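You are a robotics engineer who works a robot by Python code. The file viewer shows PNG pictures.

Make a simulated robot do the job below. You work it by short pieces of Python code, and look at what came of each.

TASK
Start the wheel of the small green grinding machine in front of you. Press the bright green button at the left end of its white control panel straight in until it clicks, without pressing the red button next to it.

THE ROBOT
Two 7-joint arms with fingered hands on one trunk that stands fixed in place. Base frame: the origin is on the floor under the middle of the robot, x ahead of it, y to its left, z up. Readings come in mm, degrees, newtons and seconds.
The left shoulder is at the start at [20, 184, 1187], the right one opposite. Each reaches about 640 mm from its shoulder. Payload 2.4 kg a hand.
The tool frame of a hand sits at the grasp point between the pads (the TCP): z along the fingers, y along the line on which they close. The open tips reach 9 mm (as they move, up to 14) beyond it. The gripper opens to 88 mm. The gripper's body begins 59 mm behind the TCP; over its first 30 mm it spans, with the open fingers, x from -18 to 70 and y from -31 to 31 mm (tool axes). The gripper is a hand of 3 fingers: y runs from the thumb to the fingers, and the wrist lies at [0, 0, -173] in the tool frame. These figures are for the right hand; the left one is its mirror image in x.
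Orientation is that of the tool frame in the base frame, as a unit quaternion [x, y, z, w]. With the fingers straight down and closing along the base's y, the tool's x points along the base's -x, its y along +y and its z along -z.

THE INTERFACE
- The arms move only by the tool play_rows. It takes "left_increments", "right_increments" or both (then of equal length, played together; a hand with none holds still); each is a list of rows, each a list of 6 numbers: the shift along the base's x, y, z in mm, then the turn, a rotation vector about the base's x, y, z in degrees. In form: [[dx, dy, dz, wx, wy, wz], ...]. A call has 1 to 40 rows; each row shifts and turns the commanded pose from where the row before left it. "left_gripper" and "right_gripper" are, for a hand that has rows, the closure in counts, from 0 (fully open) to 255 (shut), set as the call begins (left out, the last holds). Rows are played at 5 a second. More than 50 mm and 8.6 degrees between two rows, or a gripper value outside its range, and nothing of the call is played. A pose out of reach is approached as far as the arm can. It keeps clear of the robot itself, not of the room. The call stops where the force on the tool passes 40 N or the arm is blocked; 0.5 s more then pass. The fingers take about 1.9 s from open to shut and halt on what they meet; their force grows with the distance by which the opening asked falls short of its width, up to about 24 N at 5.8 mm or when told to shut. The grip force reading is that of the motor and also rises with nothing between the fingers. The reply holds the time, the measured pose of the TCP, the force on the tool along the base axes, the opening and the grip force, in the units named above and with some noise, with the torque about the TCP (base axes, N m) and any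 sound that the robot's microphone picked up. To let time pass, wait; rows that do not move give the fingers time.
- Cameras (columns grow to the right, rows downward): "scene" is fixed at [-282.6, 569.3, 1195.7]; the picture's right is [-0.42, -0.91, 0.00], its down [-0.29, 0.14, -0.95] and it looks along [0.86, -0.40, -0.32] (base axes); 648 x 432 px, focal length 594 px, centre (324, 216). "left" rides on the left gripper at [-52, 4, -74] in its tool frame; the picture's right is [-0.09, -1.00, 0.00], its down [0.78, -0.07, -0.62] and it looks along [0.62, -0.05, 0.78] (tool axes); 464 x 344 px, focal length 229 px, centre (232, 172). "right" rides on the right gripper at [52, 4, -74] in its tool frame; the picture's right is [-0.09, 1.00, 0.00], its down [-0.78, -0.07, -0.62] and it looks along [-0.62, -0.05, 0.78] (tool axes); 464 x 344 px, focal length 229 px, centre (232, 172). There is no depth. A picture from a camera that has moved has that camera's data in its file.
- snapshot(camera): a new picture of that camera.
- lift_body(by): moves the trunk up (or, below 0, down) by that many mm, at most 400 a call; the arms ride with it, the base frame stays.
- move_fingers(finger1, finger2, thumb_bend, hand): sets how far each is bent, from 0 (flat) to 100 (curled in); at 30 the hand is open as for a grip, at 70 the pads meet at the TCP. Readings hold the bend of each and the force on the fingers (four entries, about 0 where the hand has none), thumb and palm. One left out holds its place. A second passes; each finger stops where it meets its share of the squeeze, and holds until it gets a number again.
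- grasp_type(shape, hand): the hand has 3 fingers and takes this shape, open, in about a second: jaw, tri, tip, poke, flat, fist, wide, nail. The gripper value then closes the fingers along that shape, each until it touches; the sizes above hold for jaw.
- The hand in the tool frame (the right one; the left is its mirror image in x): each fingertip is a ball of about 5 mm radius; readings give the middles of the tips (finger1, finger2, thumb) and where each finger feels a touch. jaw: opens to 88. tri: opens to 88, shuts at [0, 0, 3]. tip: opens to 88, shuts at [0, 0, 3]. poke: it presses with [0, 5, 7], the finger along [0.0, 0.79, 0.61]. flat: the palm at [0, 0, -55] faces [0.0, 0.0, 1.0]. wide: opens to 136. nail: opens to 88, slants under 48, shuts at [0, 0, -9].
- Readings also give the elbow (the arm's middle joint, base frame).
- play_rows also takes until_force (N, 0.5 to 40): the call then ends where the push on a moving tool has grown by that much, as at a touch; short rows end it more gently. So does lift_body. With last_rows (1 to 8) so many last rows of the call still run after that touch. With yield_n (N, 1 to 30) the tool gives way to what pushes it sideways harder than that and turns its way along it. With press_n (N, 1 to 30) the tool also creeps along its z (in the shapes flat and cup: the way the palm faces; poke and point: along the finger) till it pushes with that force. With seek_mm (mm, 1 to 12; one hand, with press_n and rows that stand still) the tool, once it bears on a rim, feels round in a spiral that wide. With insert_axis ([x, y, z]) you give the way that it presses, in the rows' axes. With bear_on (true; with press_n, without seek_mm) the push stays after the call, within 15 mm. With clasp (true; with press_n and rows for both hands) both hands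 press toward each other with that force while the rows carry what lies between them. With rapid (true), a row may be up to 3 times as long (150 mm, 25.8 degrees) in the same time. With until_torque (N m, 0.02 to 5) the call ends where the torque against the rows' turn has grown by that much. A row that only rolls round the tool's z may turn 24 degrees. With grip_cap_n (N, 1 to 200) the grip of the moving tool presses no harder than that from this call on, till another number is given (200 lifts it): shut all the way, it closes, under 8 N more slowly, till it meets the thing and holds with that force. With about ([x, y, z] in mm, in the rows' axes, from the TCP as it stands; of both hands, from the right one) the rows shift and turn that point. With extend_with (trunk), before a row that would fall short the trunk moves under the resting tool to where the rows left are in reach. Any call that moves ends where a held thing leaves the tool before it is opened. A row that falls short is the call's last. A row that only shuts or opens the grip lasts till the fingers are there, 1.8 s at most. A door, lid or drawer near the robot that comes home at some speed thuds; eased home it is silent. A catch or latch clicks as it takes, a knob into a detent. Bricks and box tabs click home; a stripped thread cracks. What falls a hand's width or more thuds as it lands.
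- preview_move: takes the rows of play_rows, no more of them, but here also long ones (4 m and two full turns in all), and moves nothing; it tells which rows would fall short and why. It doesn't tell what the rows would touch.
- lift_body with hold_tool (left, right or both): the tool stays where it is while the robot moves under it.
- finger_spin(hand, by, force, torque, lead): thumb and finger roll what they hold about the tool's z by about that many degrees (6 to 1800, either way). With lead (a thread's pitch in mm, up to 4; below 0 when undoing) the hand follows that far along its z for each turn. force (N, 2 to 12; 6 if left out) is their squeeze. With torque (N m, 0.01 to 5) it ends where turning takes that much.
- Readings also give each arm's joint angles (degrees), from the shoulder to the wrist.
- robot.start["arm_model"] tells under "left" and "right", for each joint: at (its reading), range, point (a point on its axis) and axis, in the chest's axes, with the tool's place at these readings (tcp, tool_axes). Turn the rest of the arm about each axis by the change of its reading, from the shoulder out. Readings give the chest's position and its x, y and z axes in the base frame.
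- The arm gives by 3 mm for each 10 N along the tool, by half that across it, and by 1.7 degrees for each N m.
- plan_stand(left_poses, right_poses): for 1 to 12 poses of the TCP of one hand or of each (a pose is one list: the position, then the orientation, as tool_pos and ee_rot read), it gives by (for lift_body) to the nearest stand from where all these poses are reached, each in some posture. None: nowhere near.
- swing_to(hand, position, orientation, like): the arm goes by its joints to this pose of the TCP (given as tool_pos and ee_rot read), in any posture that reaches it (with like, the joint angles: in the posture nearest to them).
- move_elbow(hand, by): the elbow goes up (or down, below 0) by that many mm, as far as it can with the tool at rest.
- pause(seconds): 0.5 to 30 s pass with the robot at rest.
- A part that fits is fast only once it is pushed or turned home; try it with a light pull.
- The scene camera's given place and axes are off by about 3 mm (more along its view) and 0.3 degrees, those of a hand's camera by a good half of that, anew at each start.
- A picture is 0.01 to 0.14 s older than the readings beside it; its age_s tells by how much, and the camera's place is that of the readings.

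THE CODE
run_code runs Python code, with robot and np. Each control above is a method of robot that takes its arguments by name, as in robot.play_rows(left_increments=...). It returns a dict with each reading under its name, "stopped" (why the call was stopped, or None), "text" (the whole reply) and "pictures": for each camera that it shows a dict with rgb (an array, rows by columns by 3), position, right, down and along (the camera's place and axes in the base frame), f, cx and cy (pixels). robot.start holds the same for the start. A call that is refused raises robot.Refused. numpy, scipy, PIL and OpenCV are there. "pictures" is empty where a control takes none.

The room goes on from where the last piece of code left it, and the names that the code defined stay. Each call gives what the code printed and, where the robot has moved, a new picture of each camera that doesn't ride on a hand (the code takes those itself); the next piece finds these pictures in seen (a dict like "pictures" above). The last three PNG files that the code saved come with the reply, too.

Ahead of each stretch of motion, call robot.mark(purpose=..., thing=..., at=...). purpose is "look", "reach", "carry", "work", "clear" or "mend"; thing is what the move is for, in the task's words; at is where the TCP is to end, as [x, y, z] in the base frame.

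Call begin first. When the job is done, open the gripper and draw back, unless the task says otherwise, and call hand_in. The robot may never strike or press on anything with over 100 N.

Request:
begin()

```text
The code runs in /workdir/runs/start0.
clock: 0.0
left_tool_pos: [264.2, 335.5, 1044.1]
left_ee_rot: [-0.001, 1.0, 0.0, -0.001]
left_contact_force: [-0.3, 0.0, 0.1]
left_ft_torque: [0.0, -0.02, -0.02]
left_gripper_width: 88.2
left_finger_force: 0.1
left_shape: jaw
left_bend: [30.0, 30.0, 30.0]
left_finger forces: [0.1, 0.0, 0.0, 0.0, 0.0, 0.0]
left_fingertips: [[-8.0, 49.2, 3.5], [8.8, 49.5, 2.9], [0.5, -50.1, 3.0]]
left_joint angles: [149.4, 5.4, -35.1, 116.1, 21.8, -37.5, 39.1]
left_elbow: [159.0, 220.5, 1380.2]
right_tool_pos: [270.6, 53.9, 1048.9]
right_ee_rot: [-0.001, 1.0, 0.0, 0.001]
right_contact_force: [0.3, -0.5, -0.2]
right_ft_torque: [0.02, 0.02, -0.02]
right_gripper_width: 88.3
right_finger_force: 0.2
right_shape: jaw
right_bend: [30.0, 30.0, 30.0]
right_finger forces: [0.0, 0.1, 0.0, 0.1, 0.1, 0.0]
right_fingertips: [[7.8, 48.8, 3.8], [-7.9, 48.3, 3.8], [0.3, -49.2, 3.6]]
right_joint angles: [135.4, -10.9, 52.1, 95.9, -36.5, -52.6, -19.1]
right_elbow: [194.0, -120.8, 1338.7]
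trunk travel left (down, up): [-400.0, 430.0]
chest position: [1.4, -0.2, 1187.1]
chest axes: [[1.0, 0.0004, -0.0002], [-0.0004, 1.0, -0.0001], [0.0002, 0.0001, 1.0]]
at 0 s; pictures: scene
```

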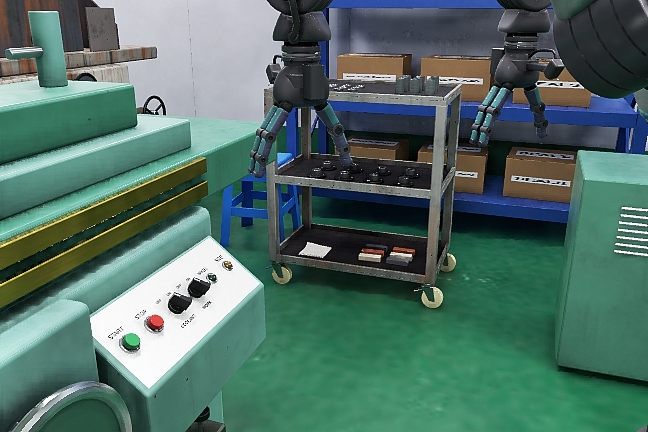

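```python
from PIL import Image
import numpy as np
P={}
for c in ['scene','left','right']:
    r=robot.snapshot(camera=c)
    p=r['pictures'][c]; P[c]=p
    print(c,{k:(np.round(v,4).tolist() if k!='rgb' else v.shape) for k,v in p.items()})
    im=Image.fromarray(p['rgb']); im=im.resize((im.width*2,im.height*2),Image.LANCZOS); im.save(c+'0.png')
print(robot.start['arm_model'])
```

```text
scene {'position': [-282.6, 569.3, 1195.7], 'right': [-0.4236, -0.9058, 0.0], 'down': [-0.294, 0.1375, -0.9459], 'along': [0.8568, -0.4007, -0.3245], 'f': 593.5, 'cx': 324.0, 'cy': 216.0, 'age_s': 0.035, 'rgb': (432, 648, 3)}
left {'position': [317.5, 339.3, 1121.7], 'right': [0.0841, -0.9964, 0.0003], 'down': [-0.7806, -0.0657, 0.6217], 'along': [-0.6194, -0.0525, -0.7833], 'f': 228.6, 'cx': 232.0, 'cy': 172.0, 'age_s': 0.038, 'rgb': (344, 464, 3)}
right {'position': [219.5, 58.2, 1123.3], 'right': [0.0834, 0.9965, 0.0011], 'down': [0.7799, -0.066, 0.6225], 'along': [0.6203, -0.0511, -0.7827], 'f': 228.6, 'cx': 232.0, 'cy': 172.0, 'age_s': 0.028, 'rgb': (344, 464, 3)}
{'left': {'at': [149.37, 5.44, -35.08, 116.15, 21.82, -37.45, 39.15], 'range': [[-66.0, 170.0], [-23.0, 147.0], [-147.0, 147.0], [2.0, 144.0], [-164.0, 164.0], [-115.0, 115.0], [-172.0, 172.0]], 'point': [[19.7, 123.0, 0.2], [19.7, 184.2, 0.3], [56.1, 191.0, 61.7], [158.7, 221.8, 193.0], [205.6, 264.0, 151.7], [263.2, 334.8, 32.6], [263.2, 334.8, -22.4]], 'axis': [[0.0, -1.0, -0.0001], [-0.8606, -0.0001, 0.5093], [-0.507, -0.0947, -0.8567], [-0.5341, 0.8147, 0.226], [-0.3839, -0.4719, 0.7937], [0.7758, -0.631, 0.0001], [-0.0002, -0.0001, 1.0]], 'slides': [False, False, False, False, False, False, False], 'tcp': [263.3, 334.9, -140.5], 'tool_axes': [[-1.0, -0.0003, -0.0002], [-0.0003, 1.0, 0.0001], [0.0002, 0.0001, -1.0]]},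 'right': {'at': [135.4, -10.89, 52.06, 95.94, -36.46, -52.55, -19.1], 'range': [[-66.0, 170.0], [-23.0, 147.0], [-147.0, 147.0], [2.0, 144.0], [-164.0, 164.0], [-115.0, 115.0], [-172.0, 172.0]], 'point': [[19.7, -123.3, 0.2], [19.7, -184.5, 0.2], [69.2, -170.9, 50.4], [193.4, -119.0, 153.4], [230.6, -58.9, 127.3], [269.7, 53.8, 36.1], [269.8, 53.9, -18.9]], 'axis': [[0.0, -1.0, -0.0001], [0.7121, 0.0001, -0.702], [0.6894, 0.1889, 0.6993], [-0.6432, 0.6037, 0.471], [0.2601, 0.7508, -0.6071], [0.9453, -0.3263, 0.0015], [0.0018, 0.0006, -1.0]], 'slides': [False, False, False, False, False, False, False], 'tcp': [270.0, 53.9, -137.0], 'tool_axes': [[-1.0, -0.0009, -0.0018], [-0.0009, 1.0, 0.0006], [0.0018, 0.0006, -1.0]]}}
at 0 s; pictures: scene0.png, left0.png, right0.png
```

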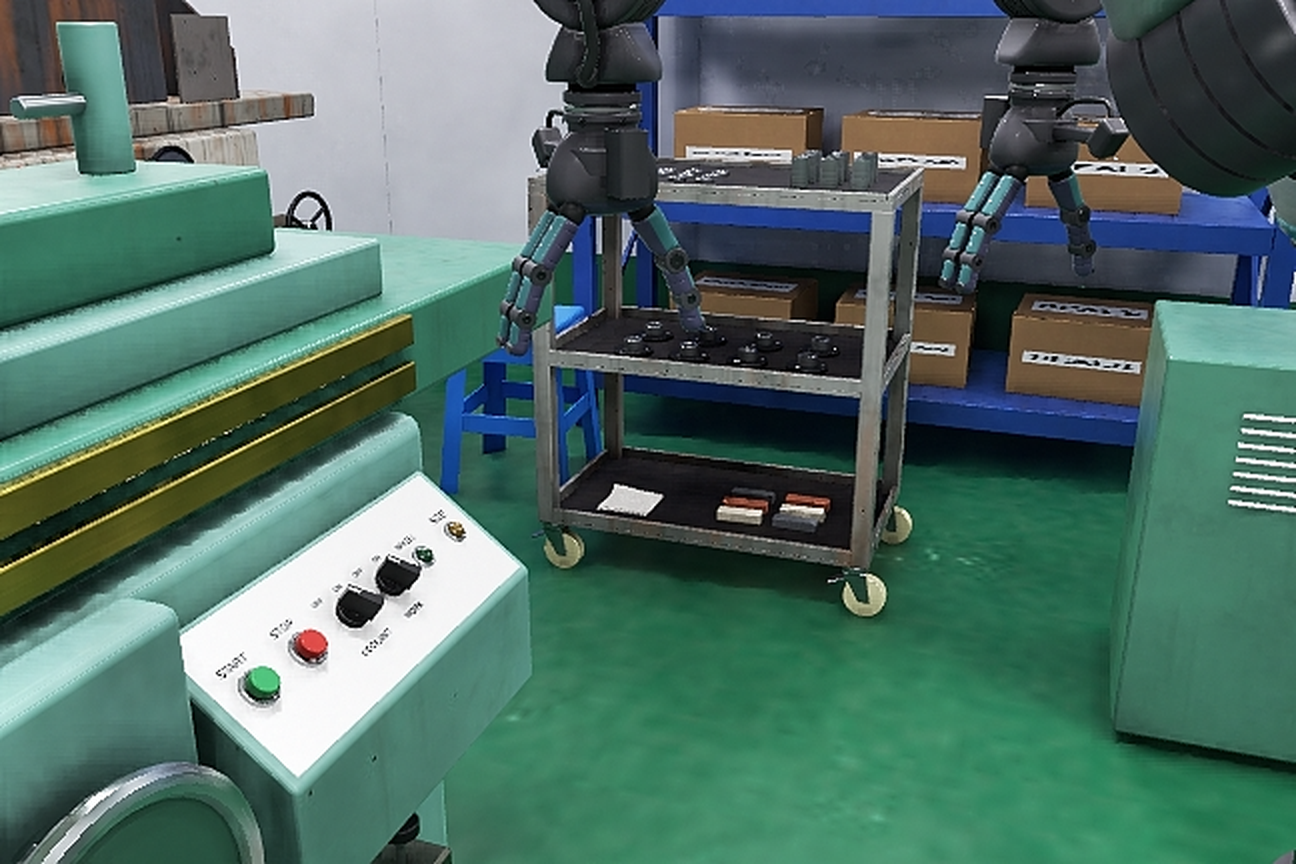

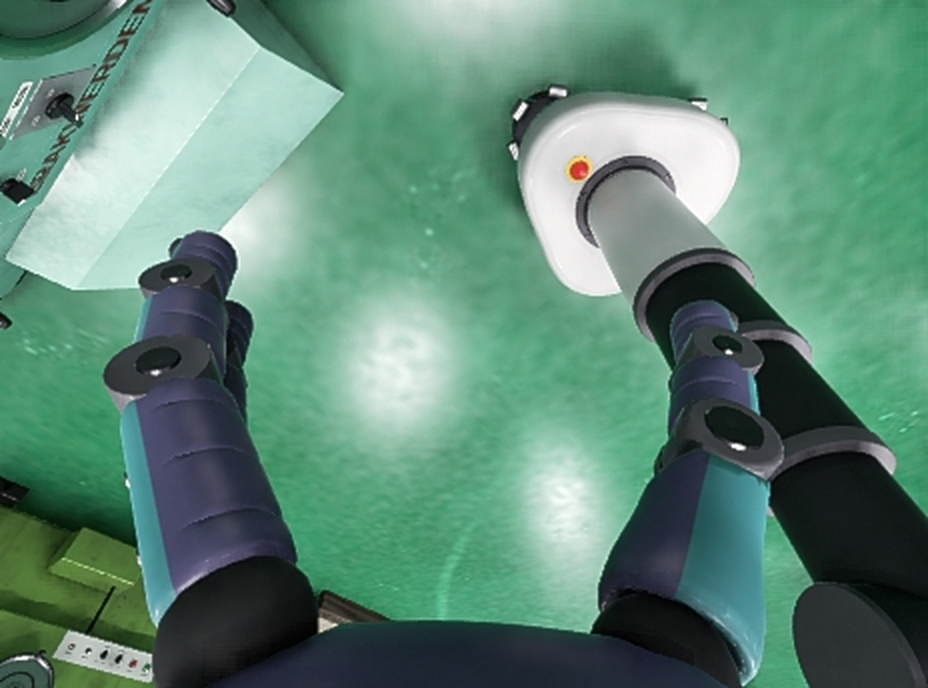

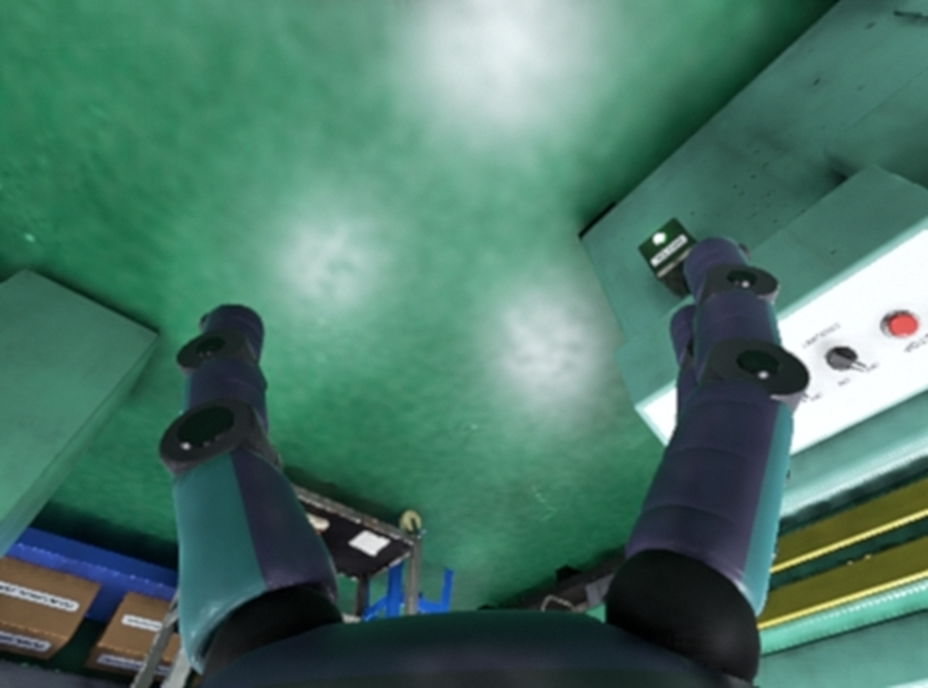

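```python
def crop(p,box,s,name):
    im=Image.fromarray(p['rgb']).crop(box); im=im.resize((im.width*s,im.height*s),Image.BICUBIC); im.save(name)
def ray(p,u,v):
    d=np.array(p['along'])+np.array(p['right'])*(u-p['cx'])/p['f']+np.array(p['down'])*(v-p['cy'])/p['f']
    return np.array(p['position'],float), d/np.linalg.norm(d)
def tri(rs):
    A=np.zeros((3,3));b=np.zeros(3)
    for o,d in rs:
        M=np.eye(3)-np.outer(d,d);A+=M;b+=M@o
    x=np.linalg.solve(A,b)
    return x,[np.linalg.norm(np.cross(x-o,d)) for o,d in rs]
def proj(p,x):
    d=np.array(x)-np.array(p['position']); z=d@np.array(p['along'])
    return np.array([p['cx']+p['f']*(d@np.array(p['right']))/z,p['cy']+p['f']*(d@np.array(p['down']))/z])
crop(P['scene'],(80,220,280,410),6,'a.png')
crop(P['right'],(304,80,464,260),6,'b.png')
print(tri([ray(P['scene'],155.5,321.5),ray(P['right'],451,162.3)]))
print(tri([ray(P['scene'],263,284),ray(P['right'],320,204)]))
```

```text
(array([519.30220532, 464.56250959, 764.89347403]), [np.float64(3.44851913342115), np.float64(3.4485191334209793)])
(array([666.0058197 , 248.25273725, 719.11086181]), [np.float64(2.7500126035224035), np.float64(2.750012603522519)])
at 0 s; pictures: a.png, b.png
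```

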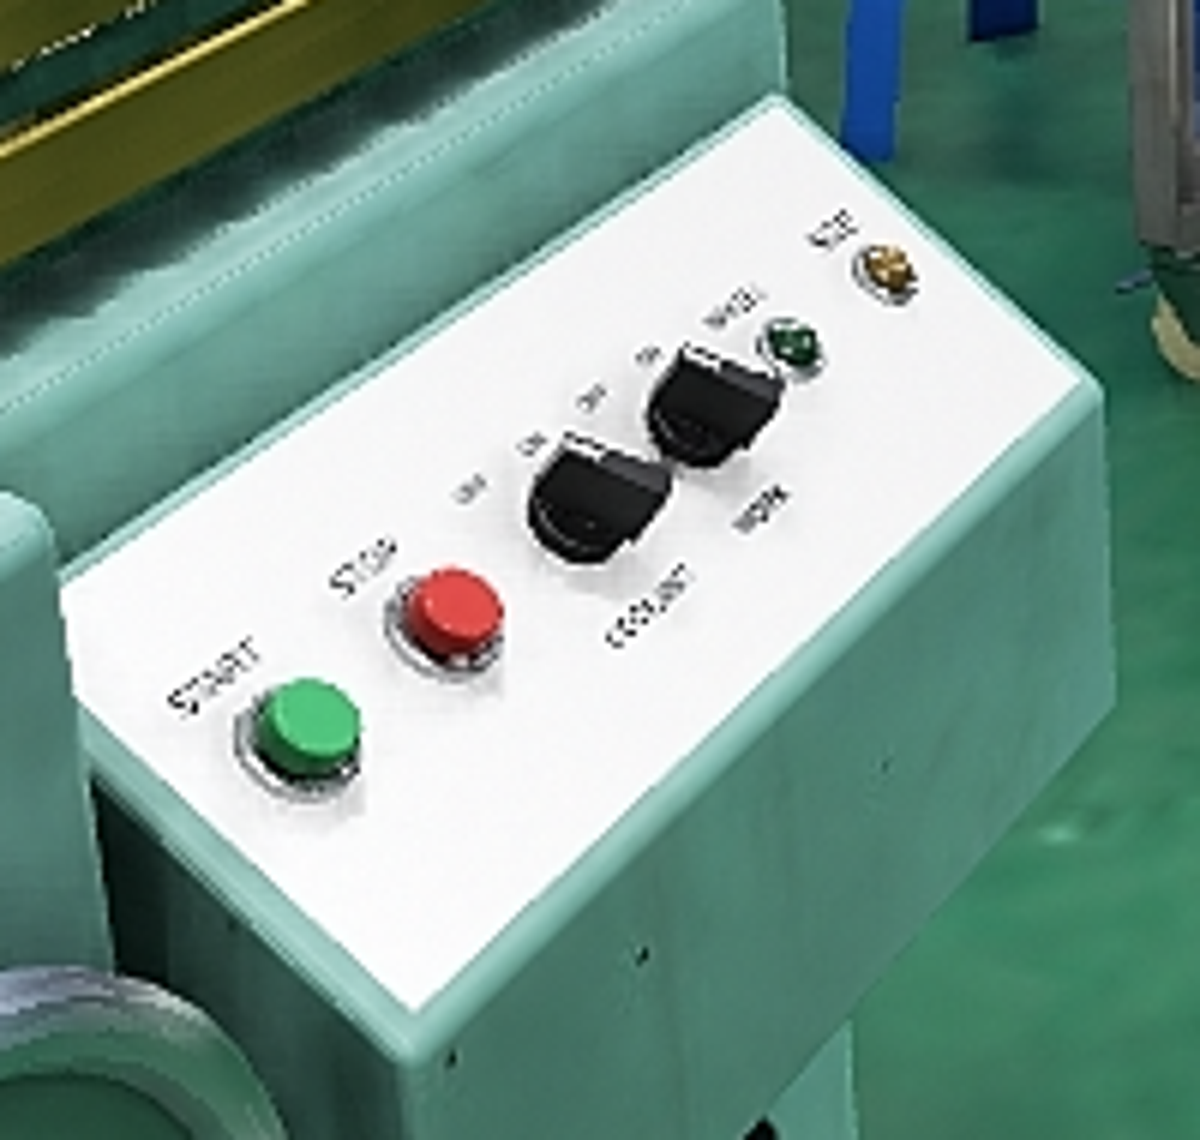

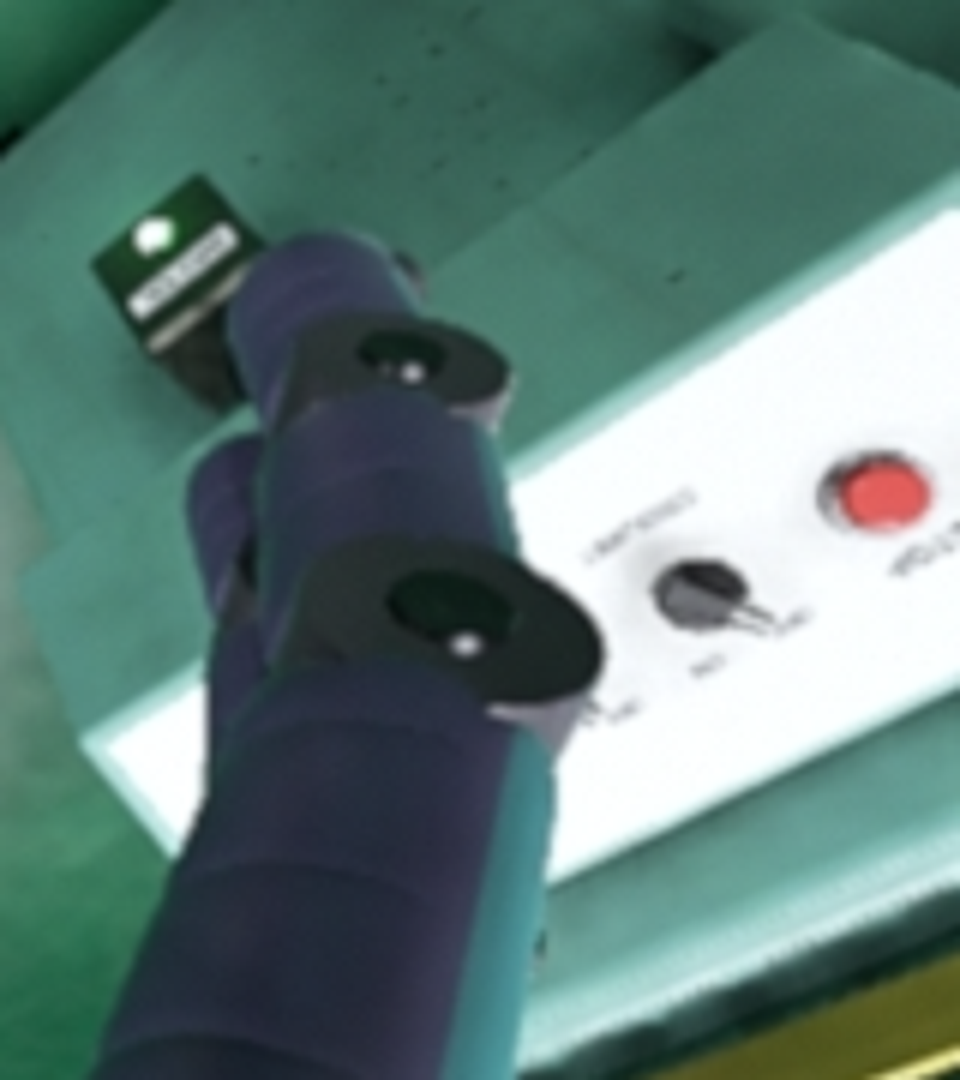

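```python
from scipy.optimize import least_squares
from scipy.spatial.transform import Rotation as R
S=lambda x,y:(80+x/6,220+y/6)
Rr=lambda x,y:(304+x/6,80+y/6)
def frame(yaw,tilt):
    u=np.array([np.cos(yaw),np.sin(yaw),0]) # along panel to right
    b=np.array([-np.sin(yaw),np.cos(yaw),0]) # back
    v=b*np.cos(tilt)+np.array([0,0,1])*np.sin(tilt)
    return u,v,np.cross(u,v)
def ld(p,A,B,px):
    a=proj(p,A);b=proj(p,B);d=(b-a)/np.linalg.norm(b-a);e=np.array(px)-a
    return d[0]*e[1]-d[1]*e[0]
def res(x):
    o=x[:3];u,v,n=frame(x[3],x[4]);L,W=x[5:7]
    NB=o;FB=o+L*u;FT=FB+W*v;NT=o+W*v
    red=o+x[7]*u+x[8]*v+x[9]*n; gr=o+x[10]*u+x[8]*v+x[9]*n
    s=P['scene'];r=P['right']
    e=[*(proj(s,NB)-S(417,1012)),*(proj(s,FB)-S(1081,380)),*(proj(s,FT)-S(778,106)),ld(s,NT,FT,S(62,590)),ld(s,NT,NB,S(78,700)),
       *(proj(s,red)-S(460,609)),*(proj(s,gr)-S(316,719))]
    off=x[11:13]
    q=lambda a,b:np.array(Rr(a,b))+off
    e+=[*(proj(r,FB)-q(104,748)),ld(r,NB,FB,q(950,208)),ld(r,NB,FB,q(515,482)),ld(r,NT,FT,q(555,890)),ld(r,NT,FT,q(960,686)),ld(r,FB,FT,q(176,858)),*(proj(r,red)-q(886,497))]
    e+=list(off*0.3)
    return np.array(e)
sol=least_squares(res,[430,470,720,-0.8,0.6,330,130,90,65,12,40,0,0])
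x=sol.x;print(np.round(x,2),np.degrees(x[3:5]),np.round(sol.fun,2))
u,v,n=frame(x[3],x[4]);o=x[:3]
G=o+x[10]*u+x[8]*v+x[9]*n;RED=o+x[7]*u+x[8]*v+x[9]*n
print(u,v,n,G,RED)
print('btn dia',95/6/593.5*((G-P['scene']['position'])@P['scene']['along']))
```

```text
[ 4.2369e+02  4.9478e+02  7.2205e+02 -7.8000e-01  6.6000e-01  3.4433e+02
  1.2765e+02  8.8270e+01  6.3900e+01  9.6500e+00  3.2680e+01  2.4500e+00
  9.8000e-01] [-44.42063398  37.95911936] [ 0.16  0.5   0.17  0.19 -0.11 -0.35  0.76  0.24 -0.1  -0.02  0.34  0.43
 -0.86  0.99  0.08  0.74 -1.08 -0.36  1.33  0.26  0.56  0.74  0.29]
[ 0.71422066 -0.6999206   0.        ] [0.55185228 0.56312716 0.61509907] [-0.43052051 -0.43931647  0.78844983] [478.13643971 503.65173828 768.96720201] [517.84080946 464.74232599 768.96720201]
btn dia 21.784613347829694
at 0 s; pictures: none, as the robot has not moved
```

```python
robot.mark(purpose="reach",thing="bright green button",at=[float(a) for a in np.round(G+60*n)])
r=robot.grasp_type(shape="poke",hand="left")
print(r['text'])
for c in ['scene','left']:
    P[c+'1']=robot.snapshot(camera=c)['pictures'][c]
crop(P['scene1'],(230,20,390,200),6,'a.png')
crop(P['left1'],(0,0,464,344),2,'b.png')
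```

```text
clock: 1.6
left_tool_pos: [264.3, 335.4, 1044.1]
left_ee_rot: [-0.001, 1.0, 0.0, -0.001]
left_contact_force: [0.0, -0.3, 0.7]
left_ft_torque: [0.0, 0.01, -0.01]
left_gripper_width: 0.1
left_finger_force: 0.0
left_shape: poke
left_bend: [80.0, 80.0, 98.0]
left_finger forces: [0.0, 0.1, 0.0, 0.0, 0.0, 0.1]
left_fingertips: [[-7.6, 6.0, -19.8], [7.9, 5.9, -19.8], [1.2, 3.7, 2.4]]
left_joint angles: [149.4, 5.4, -35.1, 116.1, 21.8, -37.5, 39.1]
left_elbow: [159.0, 220.5, 1380.2]
right_tool_pos: [270.7, 53.8, 1048.9]
right_ee_rot: [-0.001, 1.0, 0.0, 0.001]
right_contact_force: [-0.1, 0.4, -0.9]
right_ft_torque: [0.01, -0.02, -0.03]
right_gripper_width: 88.3
right_finger_force: 0.0
right_shape: jaw
right_bend: [30.0, 30.0, 30.0]
right_finger forces: [0.0, 0.0, 0.1, 0.0, 0.1, 0.0]
right_fingertips: [[7.8, 48.8, 3.8], [-7.9, 48.3, 3.8], [0.3, -49.2, 3.6]]
right_joint angles: [135.4, -10.9, 52.1, 95.9, -36.5, -52.6, -19.1]
right_elbow: [194.0, -120.8, 1338.7]
trunk travel left (down, up): [-400.0, 430.0]
chest position: [1.4, -0.2, 1187.1]
chest axes: [[1.0, 0.0, -0.0002], [0.0, 1.0, -0.0001], [0.0002, 0.0001, 1.0]]
at 2 s; pictures: scene, a.png, b.png
```

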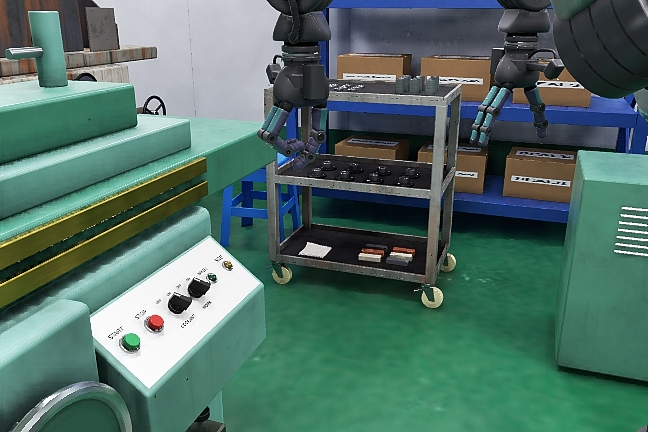

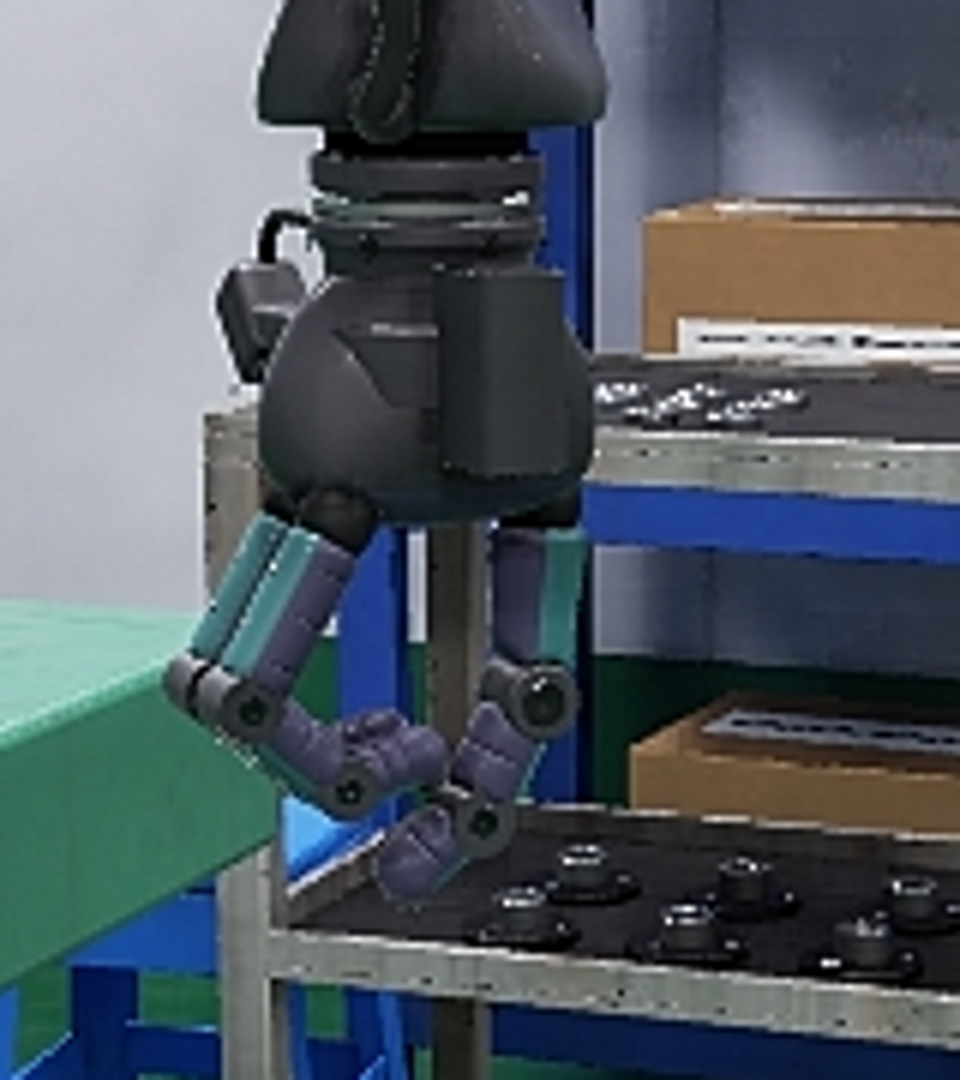

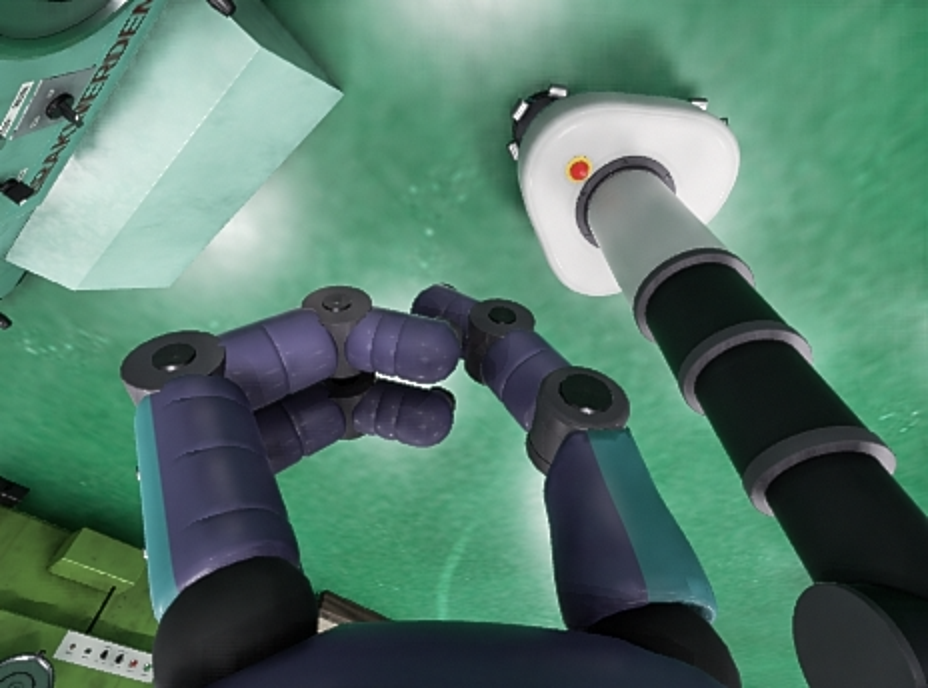

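```python
def hit(p,px,o,nn):
    a,d=ray(p,*px); return a+d*((o-a)@nn)/(d@nn)
b=np.array([-u[1],u[0],0])
for px in [(85,305),(98,380),(60,385),(130,420)]:
    for du in (-5,-25,-60):
        q=hit(P['scene'],px,o+du*u,u); print(px,du,np.round(q),'rel G (u,back,up)',np.round([(q-G)@u,(q-G)@b,q[2]-G[2]]))
def toolR(roll,th):
    M=np.column_stack([-u,v,-n])
    return R.from_matrix(M)*R.from_euler('z',roll,degrees=True)*R.from_euler('x',th,degrees=True)
TIP=np.array([0.5,4.0,2.8])
cur_p=np.array(r['left_tool_pos']);cur_R=R.from_quat(r['left_ee_rot'])
for roll in (0,-20,-44,20):
  for th in (0,10):
    Rt=toolR(roll,th)
    poses=[[*(G+(5+h)*n-Rt.apply(TIP)),*Rt.as_quat()] for h in (90,20,-10)]
    poses=[[float(a) for a in q] for q in poses]
    ps=robot.plan_stand(left_poses=poses)
    print(roll,th,np.round(Rt.inv().apply(-n),2),np.round(np.degrees((Rt*cur_R.inv()).magnitude())),ps if not isinstance(ps,dict) else ps.get('text'))
```

```text
(85, 305) -5 [478. 557. 835.] rel G (u,back,up) [-38.  38.  66.]
(85, 305) -25 [451. 558. 848.] rel G (u,back,up) [-58.  19.  79.]
(85, 305) -60 [402. 559. 871.] rel G (u,back,up) [-93. -14. 102.]
(98, 380) -5 [476. 555. 722.] rel G (u,back,up) [-38.  35. -47.]
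(98, 380) -25 [448. 555. 739.] rel G (u,back,up) [-58.  16. -30.]
(98, 380) -60 [400. 556. 769.] rel G (u,back,up) [-93. -17.  -0.]
(60, 385) -5 [524. 604. 698.] rel G (u,back,up) [-38. 104. -71.]
(60, 385) -25 [494. 603. 716.] rel G (u,back,up) [-58.  82. -53.]
(60, 385) -60 [443. 601. 747.] rel G (u,back,up) [-93.  45. -22.]
(130, 420) -5 [444. 523. 668.] rel G (u,back,up) [ -38.  -10. -101.]
(130, 420) -25 [418. 524. 687.] rel G (u,back,up) [-58. -27. -82.]
(130, 420) -60 [372. 527. 720.] rel G (u,back,up) [-93. -58. -49.]
0 0 [-0.  0.  1.] 58.0 by: None
0 10 [0.   0.17 0.98] 52.0 by: None
-20 0 [ 0. -0.  1.] 45.0 by: None
-20 10 [-0.    0.17  0.98] 38.0 by: None
-44 0 [ 0. -0.  1.] 38.0 by: None
-44 10 [0.   0.17 0.98] 32.0 by: None
20 0 [0. 0. 1.] 74.0 by: None
20 10 [-0.    0.17  0.98] 69.0 by: None
at 2 s; pictures: scene
```

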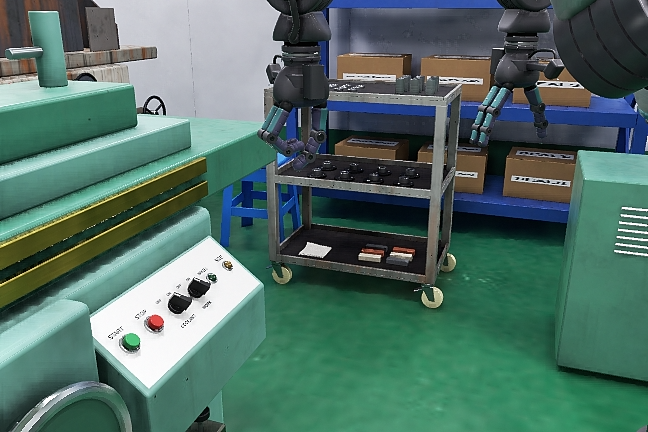

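```python
def toolR2(roll,lean,side=0):
    M=R.from_matrix(np.column_stack([-u,v,-n]))*R.from_euler('z',roll,degrees=True)
    return R.from_rotvec(v*np.radians(side))*R.from_rotvec(u*np.radians(lean))*M
for roll in (0,-44,-90,44,90,180):
  for lean in (5,10,15,20):
    Rt=toolR2(roll,lean)
    poses=[[*(G+(5+h)*n-Rt.apply(TIP)),*Rt.as_quat()] for h in (80,20,-12)]
    poses=[[float(a) for a in q] for q in poses]
    ps=robot.plan_stand(left_poses=poses)
    print(roll,lean,'z',np.round(Rt.apply([0,0,1]),2),'y',np.round(Rt.apply([0,1,0]),2),'press in tool',np.round(Rt.inv().apply(-n),2),np.round(np.degrees((Rt*cur_R.inv()).magnitude())),ps.get('text'))
```

```text
0 5 z [ 0.48  0.49 -0.73] y [0.51 0.52 0.68] press in tool [ 0.   -0.09  1.  ] 61.0 by: None
0 10 z [ 0.52  0.53 -0.67] y [0.47 0.48 0.74] press in tool [-0.   -0.17  0.98] 65.0 by: -300.0
0 15 z [ 0.56  0.57 -0.6 ] y [0.42 0.43 0.8 ] press in tool [-0.   -0.26  0.97] 68.0 by: -300.0
0 20 z [ 0.59  0.61 -0.53] y [0.37 0.38 0.85] press in tool [ 0.   -0.34  0.94] 72.0 by: -300.0
-44 5 z [ 0.48  0.49 -0.73] y [-0.13  0.86  0.49] press in tool [ 0.06 -0.06  1.  ] 43.0 by: None
-44 10 z [ 0.52  0.53 -0.67] y [-0.16  0.83  0.53] press in tool [ 0.12 -0.12  0.98] 48.0 by: -300.0
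-44 15 z [ 0.56  0.57 -0.6 ] y [-0.19  0.8   0.57] press in tool [ 0.18 -0.19  0.97] 53.0 by: -300.0
-44 20 z [ 0.59  0.61 -0.53] y [-0.23  0.76  0.61] press in tool [ 0.24 -0.25  0.94] 58.0 by: -300.0
-90 5 z [ 0.48  0.49 -0.73] y [-0.71  0.7   0.  ] press in tool [0.09 0.   1.  ] 62.0 by: None
-90 10 z [ 0.52  0.53 -0.67] y [-0.71  0.7   0.  ] press in tool [0.17 0.   0.98] 65.0 by: -300.0
-90 15 z [ 0.56  0.57 -0.6 ] y [-0.71  0.7   0.  ] press in tool [0.26 0.   0.97] 69.0 by: -300.0
-90 20 z [ 0.59  0.61 -0.53] y [-0.71  0.7   0.  ] press in tool [ 0.34 -0.    0.94] 73.0 by: -300.0
44 5 z [ 0.48  0.49 -0.73] y [ 0.86 -0.11  0.49] press in tool [-0.06 -0.06  1.  ] 96.0 by: None
44 10 z [ 0.52  0.53 -0.67] y [ 0.83 -0.14  0.53] press in tool [-0.12 -0.12  0.98] 98.0 by: -300.0
44 15 z [ 0.56  0.57 -0.6 ] y [ 0.8  -0.18  0.57] press in tool [-0.18 -0.19  0.97] 100.0 by: -300.0
44 20 z [ 0.59  0.61 -0.53] y [ 0.76 -0.21  0.61] press in tool [-0.24 -0.25  0.94] 102.0 by: -300.0
90 5 z [ 0.48  0.49 -0.73] y [ 0.71 -0.7   0.  ] press in tool [-0.09 -0.    1.  ] 138.0 by: None
90 10 z [ 0.52  0.53 -0.67] y [ 0.71 -0.7   0.  ] press in tool [-0.17 -0.    0.98] 139.0 by: -300.0
90 15 z [ 0.56  0.57 -0.6 ] y [ 0.71 -0.7   0.  ] press in tool [-0.26 -0.    0.97] 140.0 by: -300.0
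90 20 z [ 0.59  0.61 -0.53] y [ 0.71 -0.7   0.  ] press in tool [-0.34 -0.    0.94] 140.0 by: -300.0
180 5 z [ 0.48  0.49 -0.73] y [-0.51 -0.52 -0.68] press in tool [0.   0.09 1.  ] 139.0 by: None
180 10 z [ 0.52  0.53 -0.67] y [-0.47 -0.48 -0.74] press in tool [0.   0.17 0.98] 140.0 by: -300.0
180 15 z [ 0.56  0.57 -0.6 ] y [-0.42 -0.43 -0.8 ] press in tool [0.   0.26 0.97] 140.0 by: -300.0
180 20 z [ 0.59  0.61 -0.53] y [-0.37 -0.38 -0.85] press in tool [-0.    0.34  0.94] 141.0 by: -300.0
at 2 s; pictures: scene
```

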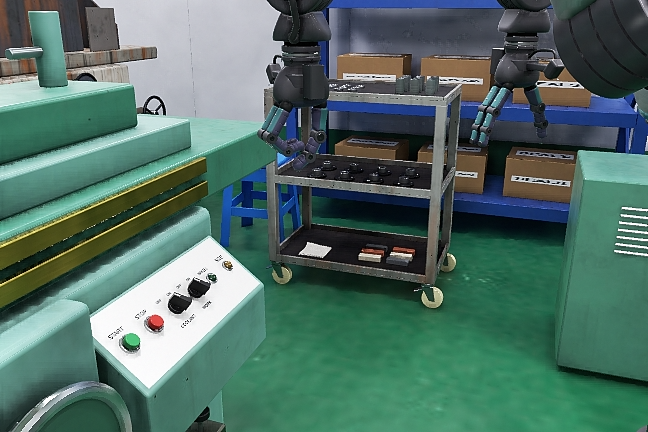

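```python
# yellow bar lines (parallel to u): intersect planes
def line_u(pa,pb):
    A=[];B=[]
    for p,px in (pa,pb):
        a,d=ray(p,*px); m=np.cross(d,u); m/=np.linalg.norm(m); A.append(m);B.append(m@a)
    A.append(u);B.append(u@G)
    q=np.linalg.solve(np.array(A),np.array(B)); return np.round([(q-G)@b,q[2]-G[2]])
print('lower bar low edge',line_u((P['scene'],(100,252)),(P['right'],(440,253))))
print('upper bar top edge',line_u((P['scene'],(100,200)),(P['right'],(440,293))))
for dz in (220,250,280):
  for roll,lean,side in ((-80,16,-5),(-80,16,5),(-60,16,0),(-90,16,0)):
    Rt=toolR2(roll,lean,side)
    p1=G+(5+80)*n-Rt.apply(TIP)+[0,0,dz]
    rows=[[*(p1-cur_p),*np.degrees((Rt*cur_R.inv()).as_rotvec())],[*(-80*n),0,0,0],[*(-15*n),0,0,0]]
    rows=[[float(a) for a in q] for q in rows]
    pv=robot.preview_move(left_increments=rows)
    print(dz,roll,lean,side,np.round(Rt.inv().apply(-n),2),pv['text'])
```

```text
lower bar low edge [91. 94.]
upper bar top edge [197. 123.]
220 -80 16 -5 [0.29 0.04 0.96] every row is in reach
left fingertips at the last pose, as now bent (base frame): [[470.0, 500.0, 1003.0], [462.0, 495.0, 990.0], [481.0, 507.0, 984.0]]
220 -80 16 5 [ 0.26 -0.13  0.96] every row is in reach
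left fingertips at the last pose, as now bent (base frame): [[474.0, 497.0, 1003.0], [465.0, 492.0, 991.0], [482.0, 507.0, 984.0]]
220 -60 16 0 [ 0.24 -0.14  0.96] every row is in reach
left fingertips at the last pose, as now bent (base frame): [[474.0, 496.0, 1003.0], [463.0, 496.0, 992.0], [482.0, 507.0, 984.0]]
220 -90 16 0 [ 0.28 -0.    0.96] every row is in reach
left fingertips at the last pose, as now bent (base frame): [[471.0, 499.0, 1003.0], [464.0, 493.0, 990.0], [481.0, 507.0, 984.0]]
250 -80 16 -5 [0.29 0.04 0.96] every row is in reach
left fingertips at the last pose, as now bent (base frame): [[470.0, 500.0, 1033.0], [462.0, 495.0, 1020.0], [481.0, 507.0, 1014.0]]
250 -80 16 5 [ 0.26 -0.13  0.96] every row is in reach
left fingertips at the last pose, as now bent (base frame): [[474.0, 497.0, 1033.0], [465.0, 492.0, 1021.0], [482.0, 507.0, 1014.0]]
250 -60 16 0 [ 0.24 -0.14  0.96] every row is in reach
left fingertips at the last pose, as now bent (base frame): [[474.0, 496.0, 1033.0], [463.0, 496.0, 1022.0], [482.0, 507.0, 1014.0]]
250 -90 16 0 [ 0.28 -0.    0.96] every row is in reach
left fingertips at the last pose, as now bent (base frame): [[471.0, 499.0, 1033.0], [464.0, 493.0, 1020.0], [481.0, 507.0, 1014.0]]
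280 -80 16 -5 [0.29 0.04 0.96] every row is in reach
left fingertips at the last pose, as now bent (base frame): [[470.0, 500.0, 1063.0], [462.0, 495.0, 1050.0], [481.0, 507.0, 1044.0]]
280 -80 16 5 [ 0.26 -0.13  0.96] every row is in reach
left fingertips at the last pose, as now bent (base frame): [[474.0, 497.0, 1063.0], [465.0, 492.0, 1051.0], [482.0, 507.0, 1044.0]]
280 -60 16 0 [ 0.24 -0.14  0.96] every row is in reach
left fingertips at the last pose, as now bent (base frame): [[474.0, 496.0, 1063.0], [463.0, 496.0, 1052.0], [482.0, 507.0, 1044.0]]
280 -90 16 0 [ 0.28 -0.    0.96] every row is in reach
left fingertips at the last pose, as now bent (base frame): [[471.0, 499.0, 1063.0], [464.0, 493.0, 1050.0], [481.0, 507.0, 1044.0]]
at 2 s; pictures: scene
```

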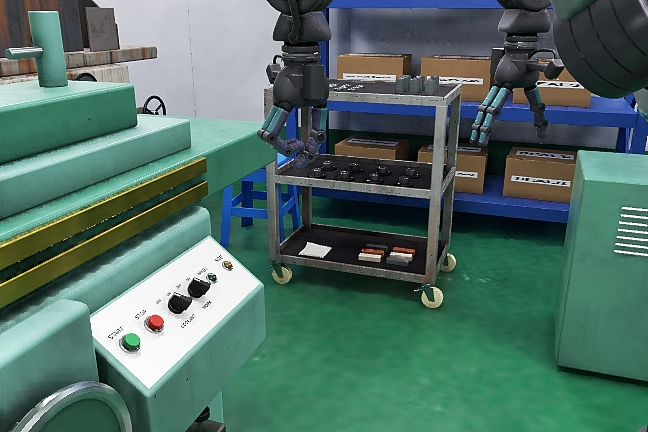

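```python
Rt=toolR2(-80,15,-5)
p1=G+(5+70)*n-Rt.apply(TIP)
robot.mark(purpose="reach",thing="bright green button",at=[float(a) for a in np.round(p1)])
r=robot.lift_body(by=-230)
print(r['stopped'],r['left_tool_pos'],r['left_ee_rot'],r['right_tool_pos'])
cur_p=np.array(r['left_tool_pos']);cur_R=R.from_quat(r['left_ee_rot'])
def smooth(dp,dw,N):
    t=np.linspace(0,1,N+1); s=np.diff(3*t**2-2*t**3)
    return [[float(a) for a in np.r_[dp*k,dw*k]] for k in s]
rows=smooth(p1-cur_p,np.degrees((Rt*cur_R.inv()).as_rotvec()),13)
pv=robot.preview_move(left_increments=rows);print(pv['text'])
if r['stopped'] is None and 'every row is in reach' in pv['text']:
    r=robot.play_rows(left_increments=rows)
    print(r['text'])
    P['left2']=robot.snapshot(camera='left')['pictures']['left']
    crop(P['left2'],(0,0,464,344),3,'b.png')
    print(p1,Rt.as_quat(),proj(P['left2'],G),proj(P['left2'],RED))
```

```text
None [263.9, 336.6, 815.7] [-0.001, 1.0, 0.0, -0.001] [270.8, 54.4, 819.8]
every row is in reach
left fingertips at the last pose, as now bent (base frame): [[433.0, 462.0, 850.0], [425.0, 457.0, 837.0], [449.0, 466.0, 828.0]]
clock: 7.8
left_tool_pos: [447.6, 465.5, 829.9]
left_ee_rot: [-0.266, 0.854, 0.17, 0.413]
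left_contact_force: [-0.2, -0.4, 0.7]
left_ft_torque: [-0.02, -0.02, 0.0]
left_gripper_width: 0.1
left_finger_force: 0.1
left_shape: poke
left_bend: [81.0, 81.0, 34.0]
left_finger forces: [0.0, 0.1, 0.0, 0.0, 0.0, 0.0]
left_fingertips: [[-7.5, 7.1, -21.1], [7.8, 7.1, -21.2], [-0.1, 0.0, 3.6]]
left_joint angles: [132.1, 26.5, -17.6, 84.8, 39.0, 14.1, 49.2]
left_elbow: [194.1, 296.2, 1081.2]
right_tool_pos: [269.9, 53.8, 819.1]
right_ee_rot: [-0.001, 1.0, 0.0, 0.001]
right_contact_force: [0.3, 0.9, 0.5]
right_ft_torque: [0.01, 0.02, -0.02]
right_gripper_width: 88.3
right_finger_force: 0.0
right_shape: jaw
right_bend: [30.0, 30.0, 30.0]
right_finger forces: [0.0, 0.1, 0.0, 0.0, 0.0, 0.1]
right_fingertips: [[7.8, 48.8, 3.8], [-7.9, 48.3, 3.8], [0.3, -49.2, 3.6]]
right_joint angles: [135.4, -11.0, 51.9, 95.9, -36.4, -52.4, -19.2]
right_elbow: [192.7, -117.7, 1114.8]
left joints allow a turn about the tool's z of: [360.0, -190.0]
trunk travel left (down, up): [-170.0, 660.0]
chest position: [0.5, 0.2, 957.9]
chest axes: [[1.0, 0.0, -0.0003], [0.0, 1.0, -0.0001], [0.0003, 0.0001, 1.0]]
[446.75057674 466.22462613 829.8949326 ] [-0.26494616  0.85413515  0.16986629  0.41400739] [217.56040958 123.7631077 ] [294.76873252 116.33194478]
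at 8 s; pictures: scene, b.png
```

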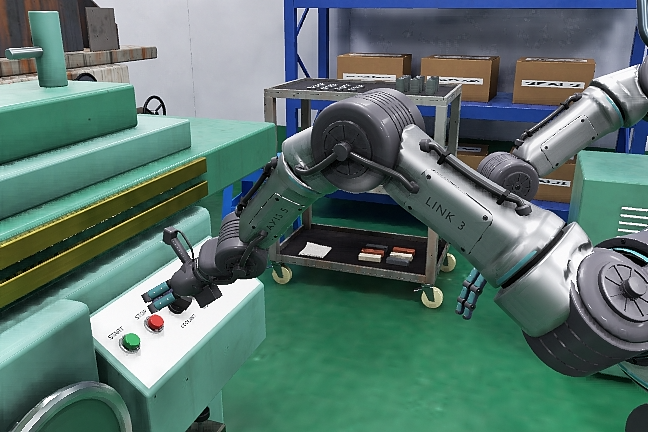

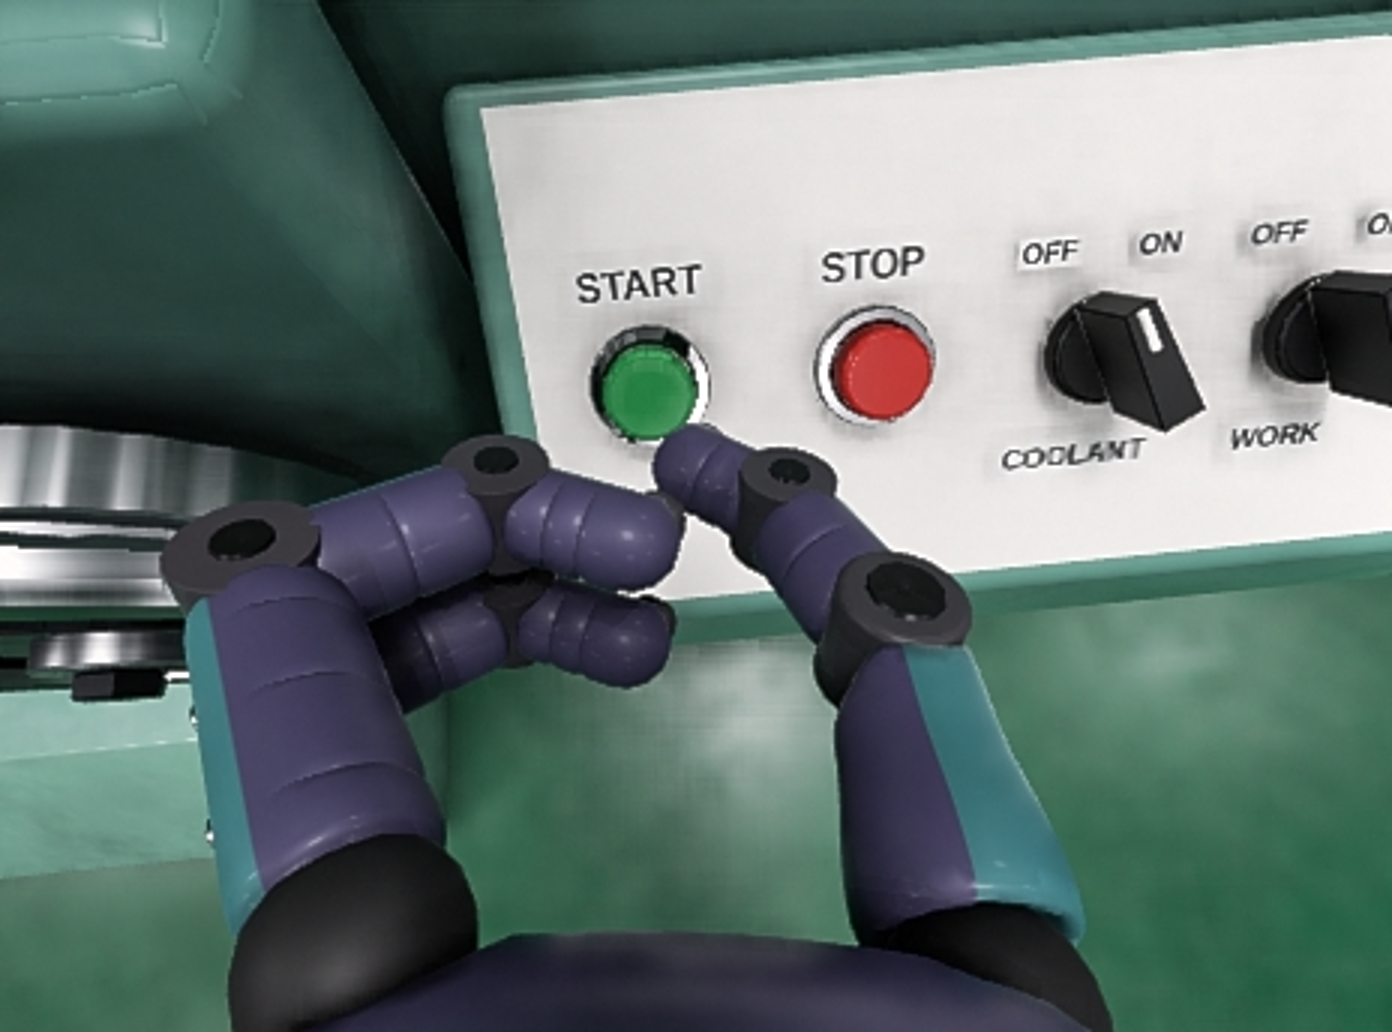

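```python
crop(P['left2'],(150,80,330,180),7,'b.png')
P['scene2']=robot.snapshot(camera='scene')['pictures']['scene']
crop(P['scene2'],(100,220,260,380),6,'a.png')
Lf=lambda a,b:(a/3,b/3)
def pert(p,d):
    q=dict(p); Rm=R.from_rotvec(np.radians(d[3:6])); q['position']=np.array(p['position'])+d[:3]
    for k in('right','down','along'): q[k]=Rm.apply(p[k])
    return q
def res2(x):
    o=x[:3];u,v,n=frame(x[3],x[4]);L,W=x[5:7]
    NB=o;FB=o+L*u;FT=FB+W*v;NT=o+W*v
    red=o+x[7]*u+x[8]*v+x[9]*n; gr=o+x[10]*u+x[8]*v+x[9]*n
    s=pert(P['scene'],x[11:17]);r=pert(P['right'],x[17:23]);l=pert(P['left2'],x[23:29])
    e=[*(proj(s,NB)-S(417,1012)),*(proj(s,FB)-S(1081,380)),*(proj(s,FT)-S(778,106)),ld(s,NT,FT,S(62,590)),ld(s,NT,NB,S(78,700)),
       *(proj(s,red)-S(460,609)),*(proj(s,gr)-S(316,719))]
    q=Rr
    e+=list(0.6*np.array([*(proj(r,FB)-q(104,748)),ld(r,NB,FB,q(950,208)),ld(r,NB,FB,q(515,482)),ld(r,NT,FT,q(555,890)),ld(r,NT,FT,q(960,686)),ld(r,FB,FT,q(176,858)),*(proj(r,red)-q(886,497))]))
    e+=[*(proj(l,NT)-Lf(481,108)),ld(l,NT,FT,Lf(1390,36)),ld(l,NT,NB,Lf(537,435)),ld(l,NB,FB,Lf(1390,533)),ld(l,NB,FB,Lf(680,600)),*(proj(l,red)-Lf(886,373)),*(proj(l,gr)-Lf(650,397))]
    e=list(np.array(e)/0.5)
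    e+=list(x[11:17]/[3,3,3,.3,.3,.3])+list(x[17:23]/[2,2,2,.3,.3,.3])+list(x[23:29]/[1.7,1.7,1.7,.25,.25,.25])
    return np.array(e)
sol2=least_squares(res2,np.r_[x[:11],np.zeros(18)])
y=sol2.x;print(np.round(y,2),np.degrees(y[3:5]),np.round(sol2.fun,1))
u2,v2,n2=frame(y[3],y[4]);G2=y[:3]+y[10]*u2+y[8]*v2+y[9]*n2
print(G2,n2,(G2-G)@np.array([u,v,n]).T)
tipw=np.array(r['left_tool_pos'])+R.from_quat(r['left_ee_rot']).apply(r['left_fingertips'][2])
print('tip px',proj(P['left2'],tipw)*3,proj(pert(P['left2'],y[23:29]),tipw)*3,'tip rel',(tipw-G2)@np.array([u2,v2,n2]).T)
```

```text
[ 4.2232e+02  4.9134e+02  7.1913e+02 -7.8000e-01  6.6000e-01  3.4385e+02
  1.2687e+02  8.7270e+01  6.3440e+01  1.1710e+01  3.0450e+01 -2.0200e+00
 -5.7000e-01 -5.0000e-01  2.0000e-02  1.2000e-01 -2.5000e-01  4.3000e-01
  8.2000e-01 -6.8000e-01 -1.0000e-02  1.5000e-01  4.0000e-02  3.4000e-01
 -4.1000e-01  6.5000e-01 -5.0000e-02 -7.0000e-02  7.0000e-02] [-44.79704836  37.73048386] [-0.2  0.5  0.1  0.1  0.1 -0.1  0.5  0.3  0.3 -0.9 -0.   1.  -0.8  1.3
  0.3  1.1 -1.7 -1.   1.5  0.5  0.8 -0.2 -0.   0.2  0.3  0.2 -0.5 -0.2
  1.   0.2 -1.  -0.7 -0.2 -0.2  0.1  0.4 -0.8  0.2  0.4 -0.3 -0.   0.5
  0.1  0.2 -0.2  0.4 -0.2 -0.3  0.3]
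[474.22505184 500.40323506 767.21244255] [-0.43117707 -0.43424255  0.79089806] [-0.51989972 -5.06717961  1.72751387]
tip px [691.66864274 473.72742451] [687.21152737 475.39884463] tip rel [ 5.99125243  4.97242268 72.77948166]
at 8 s; pictures: b.png, a.png
```

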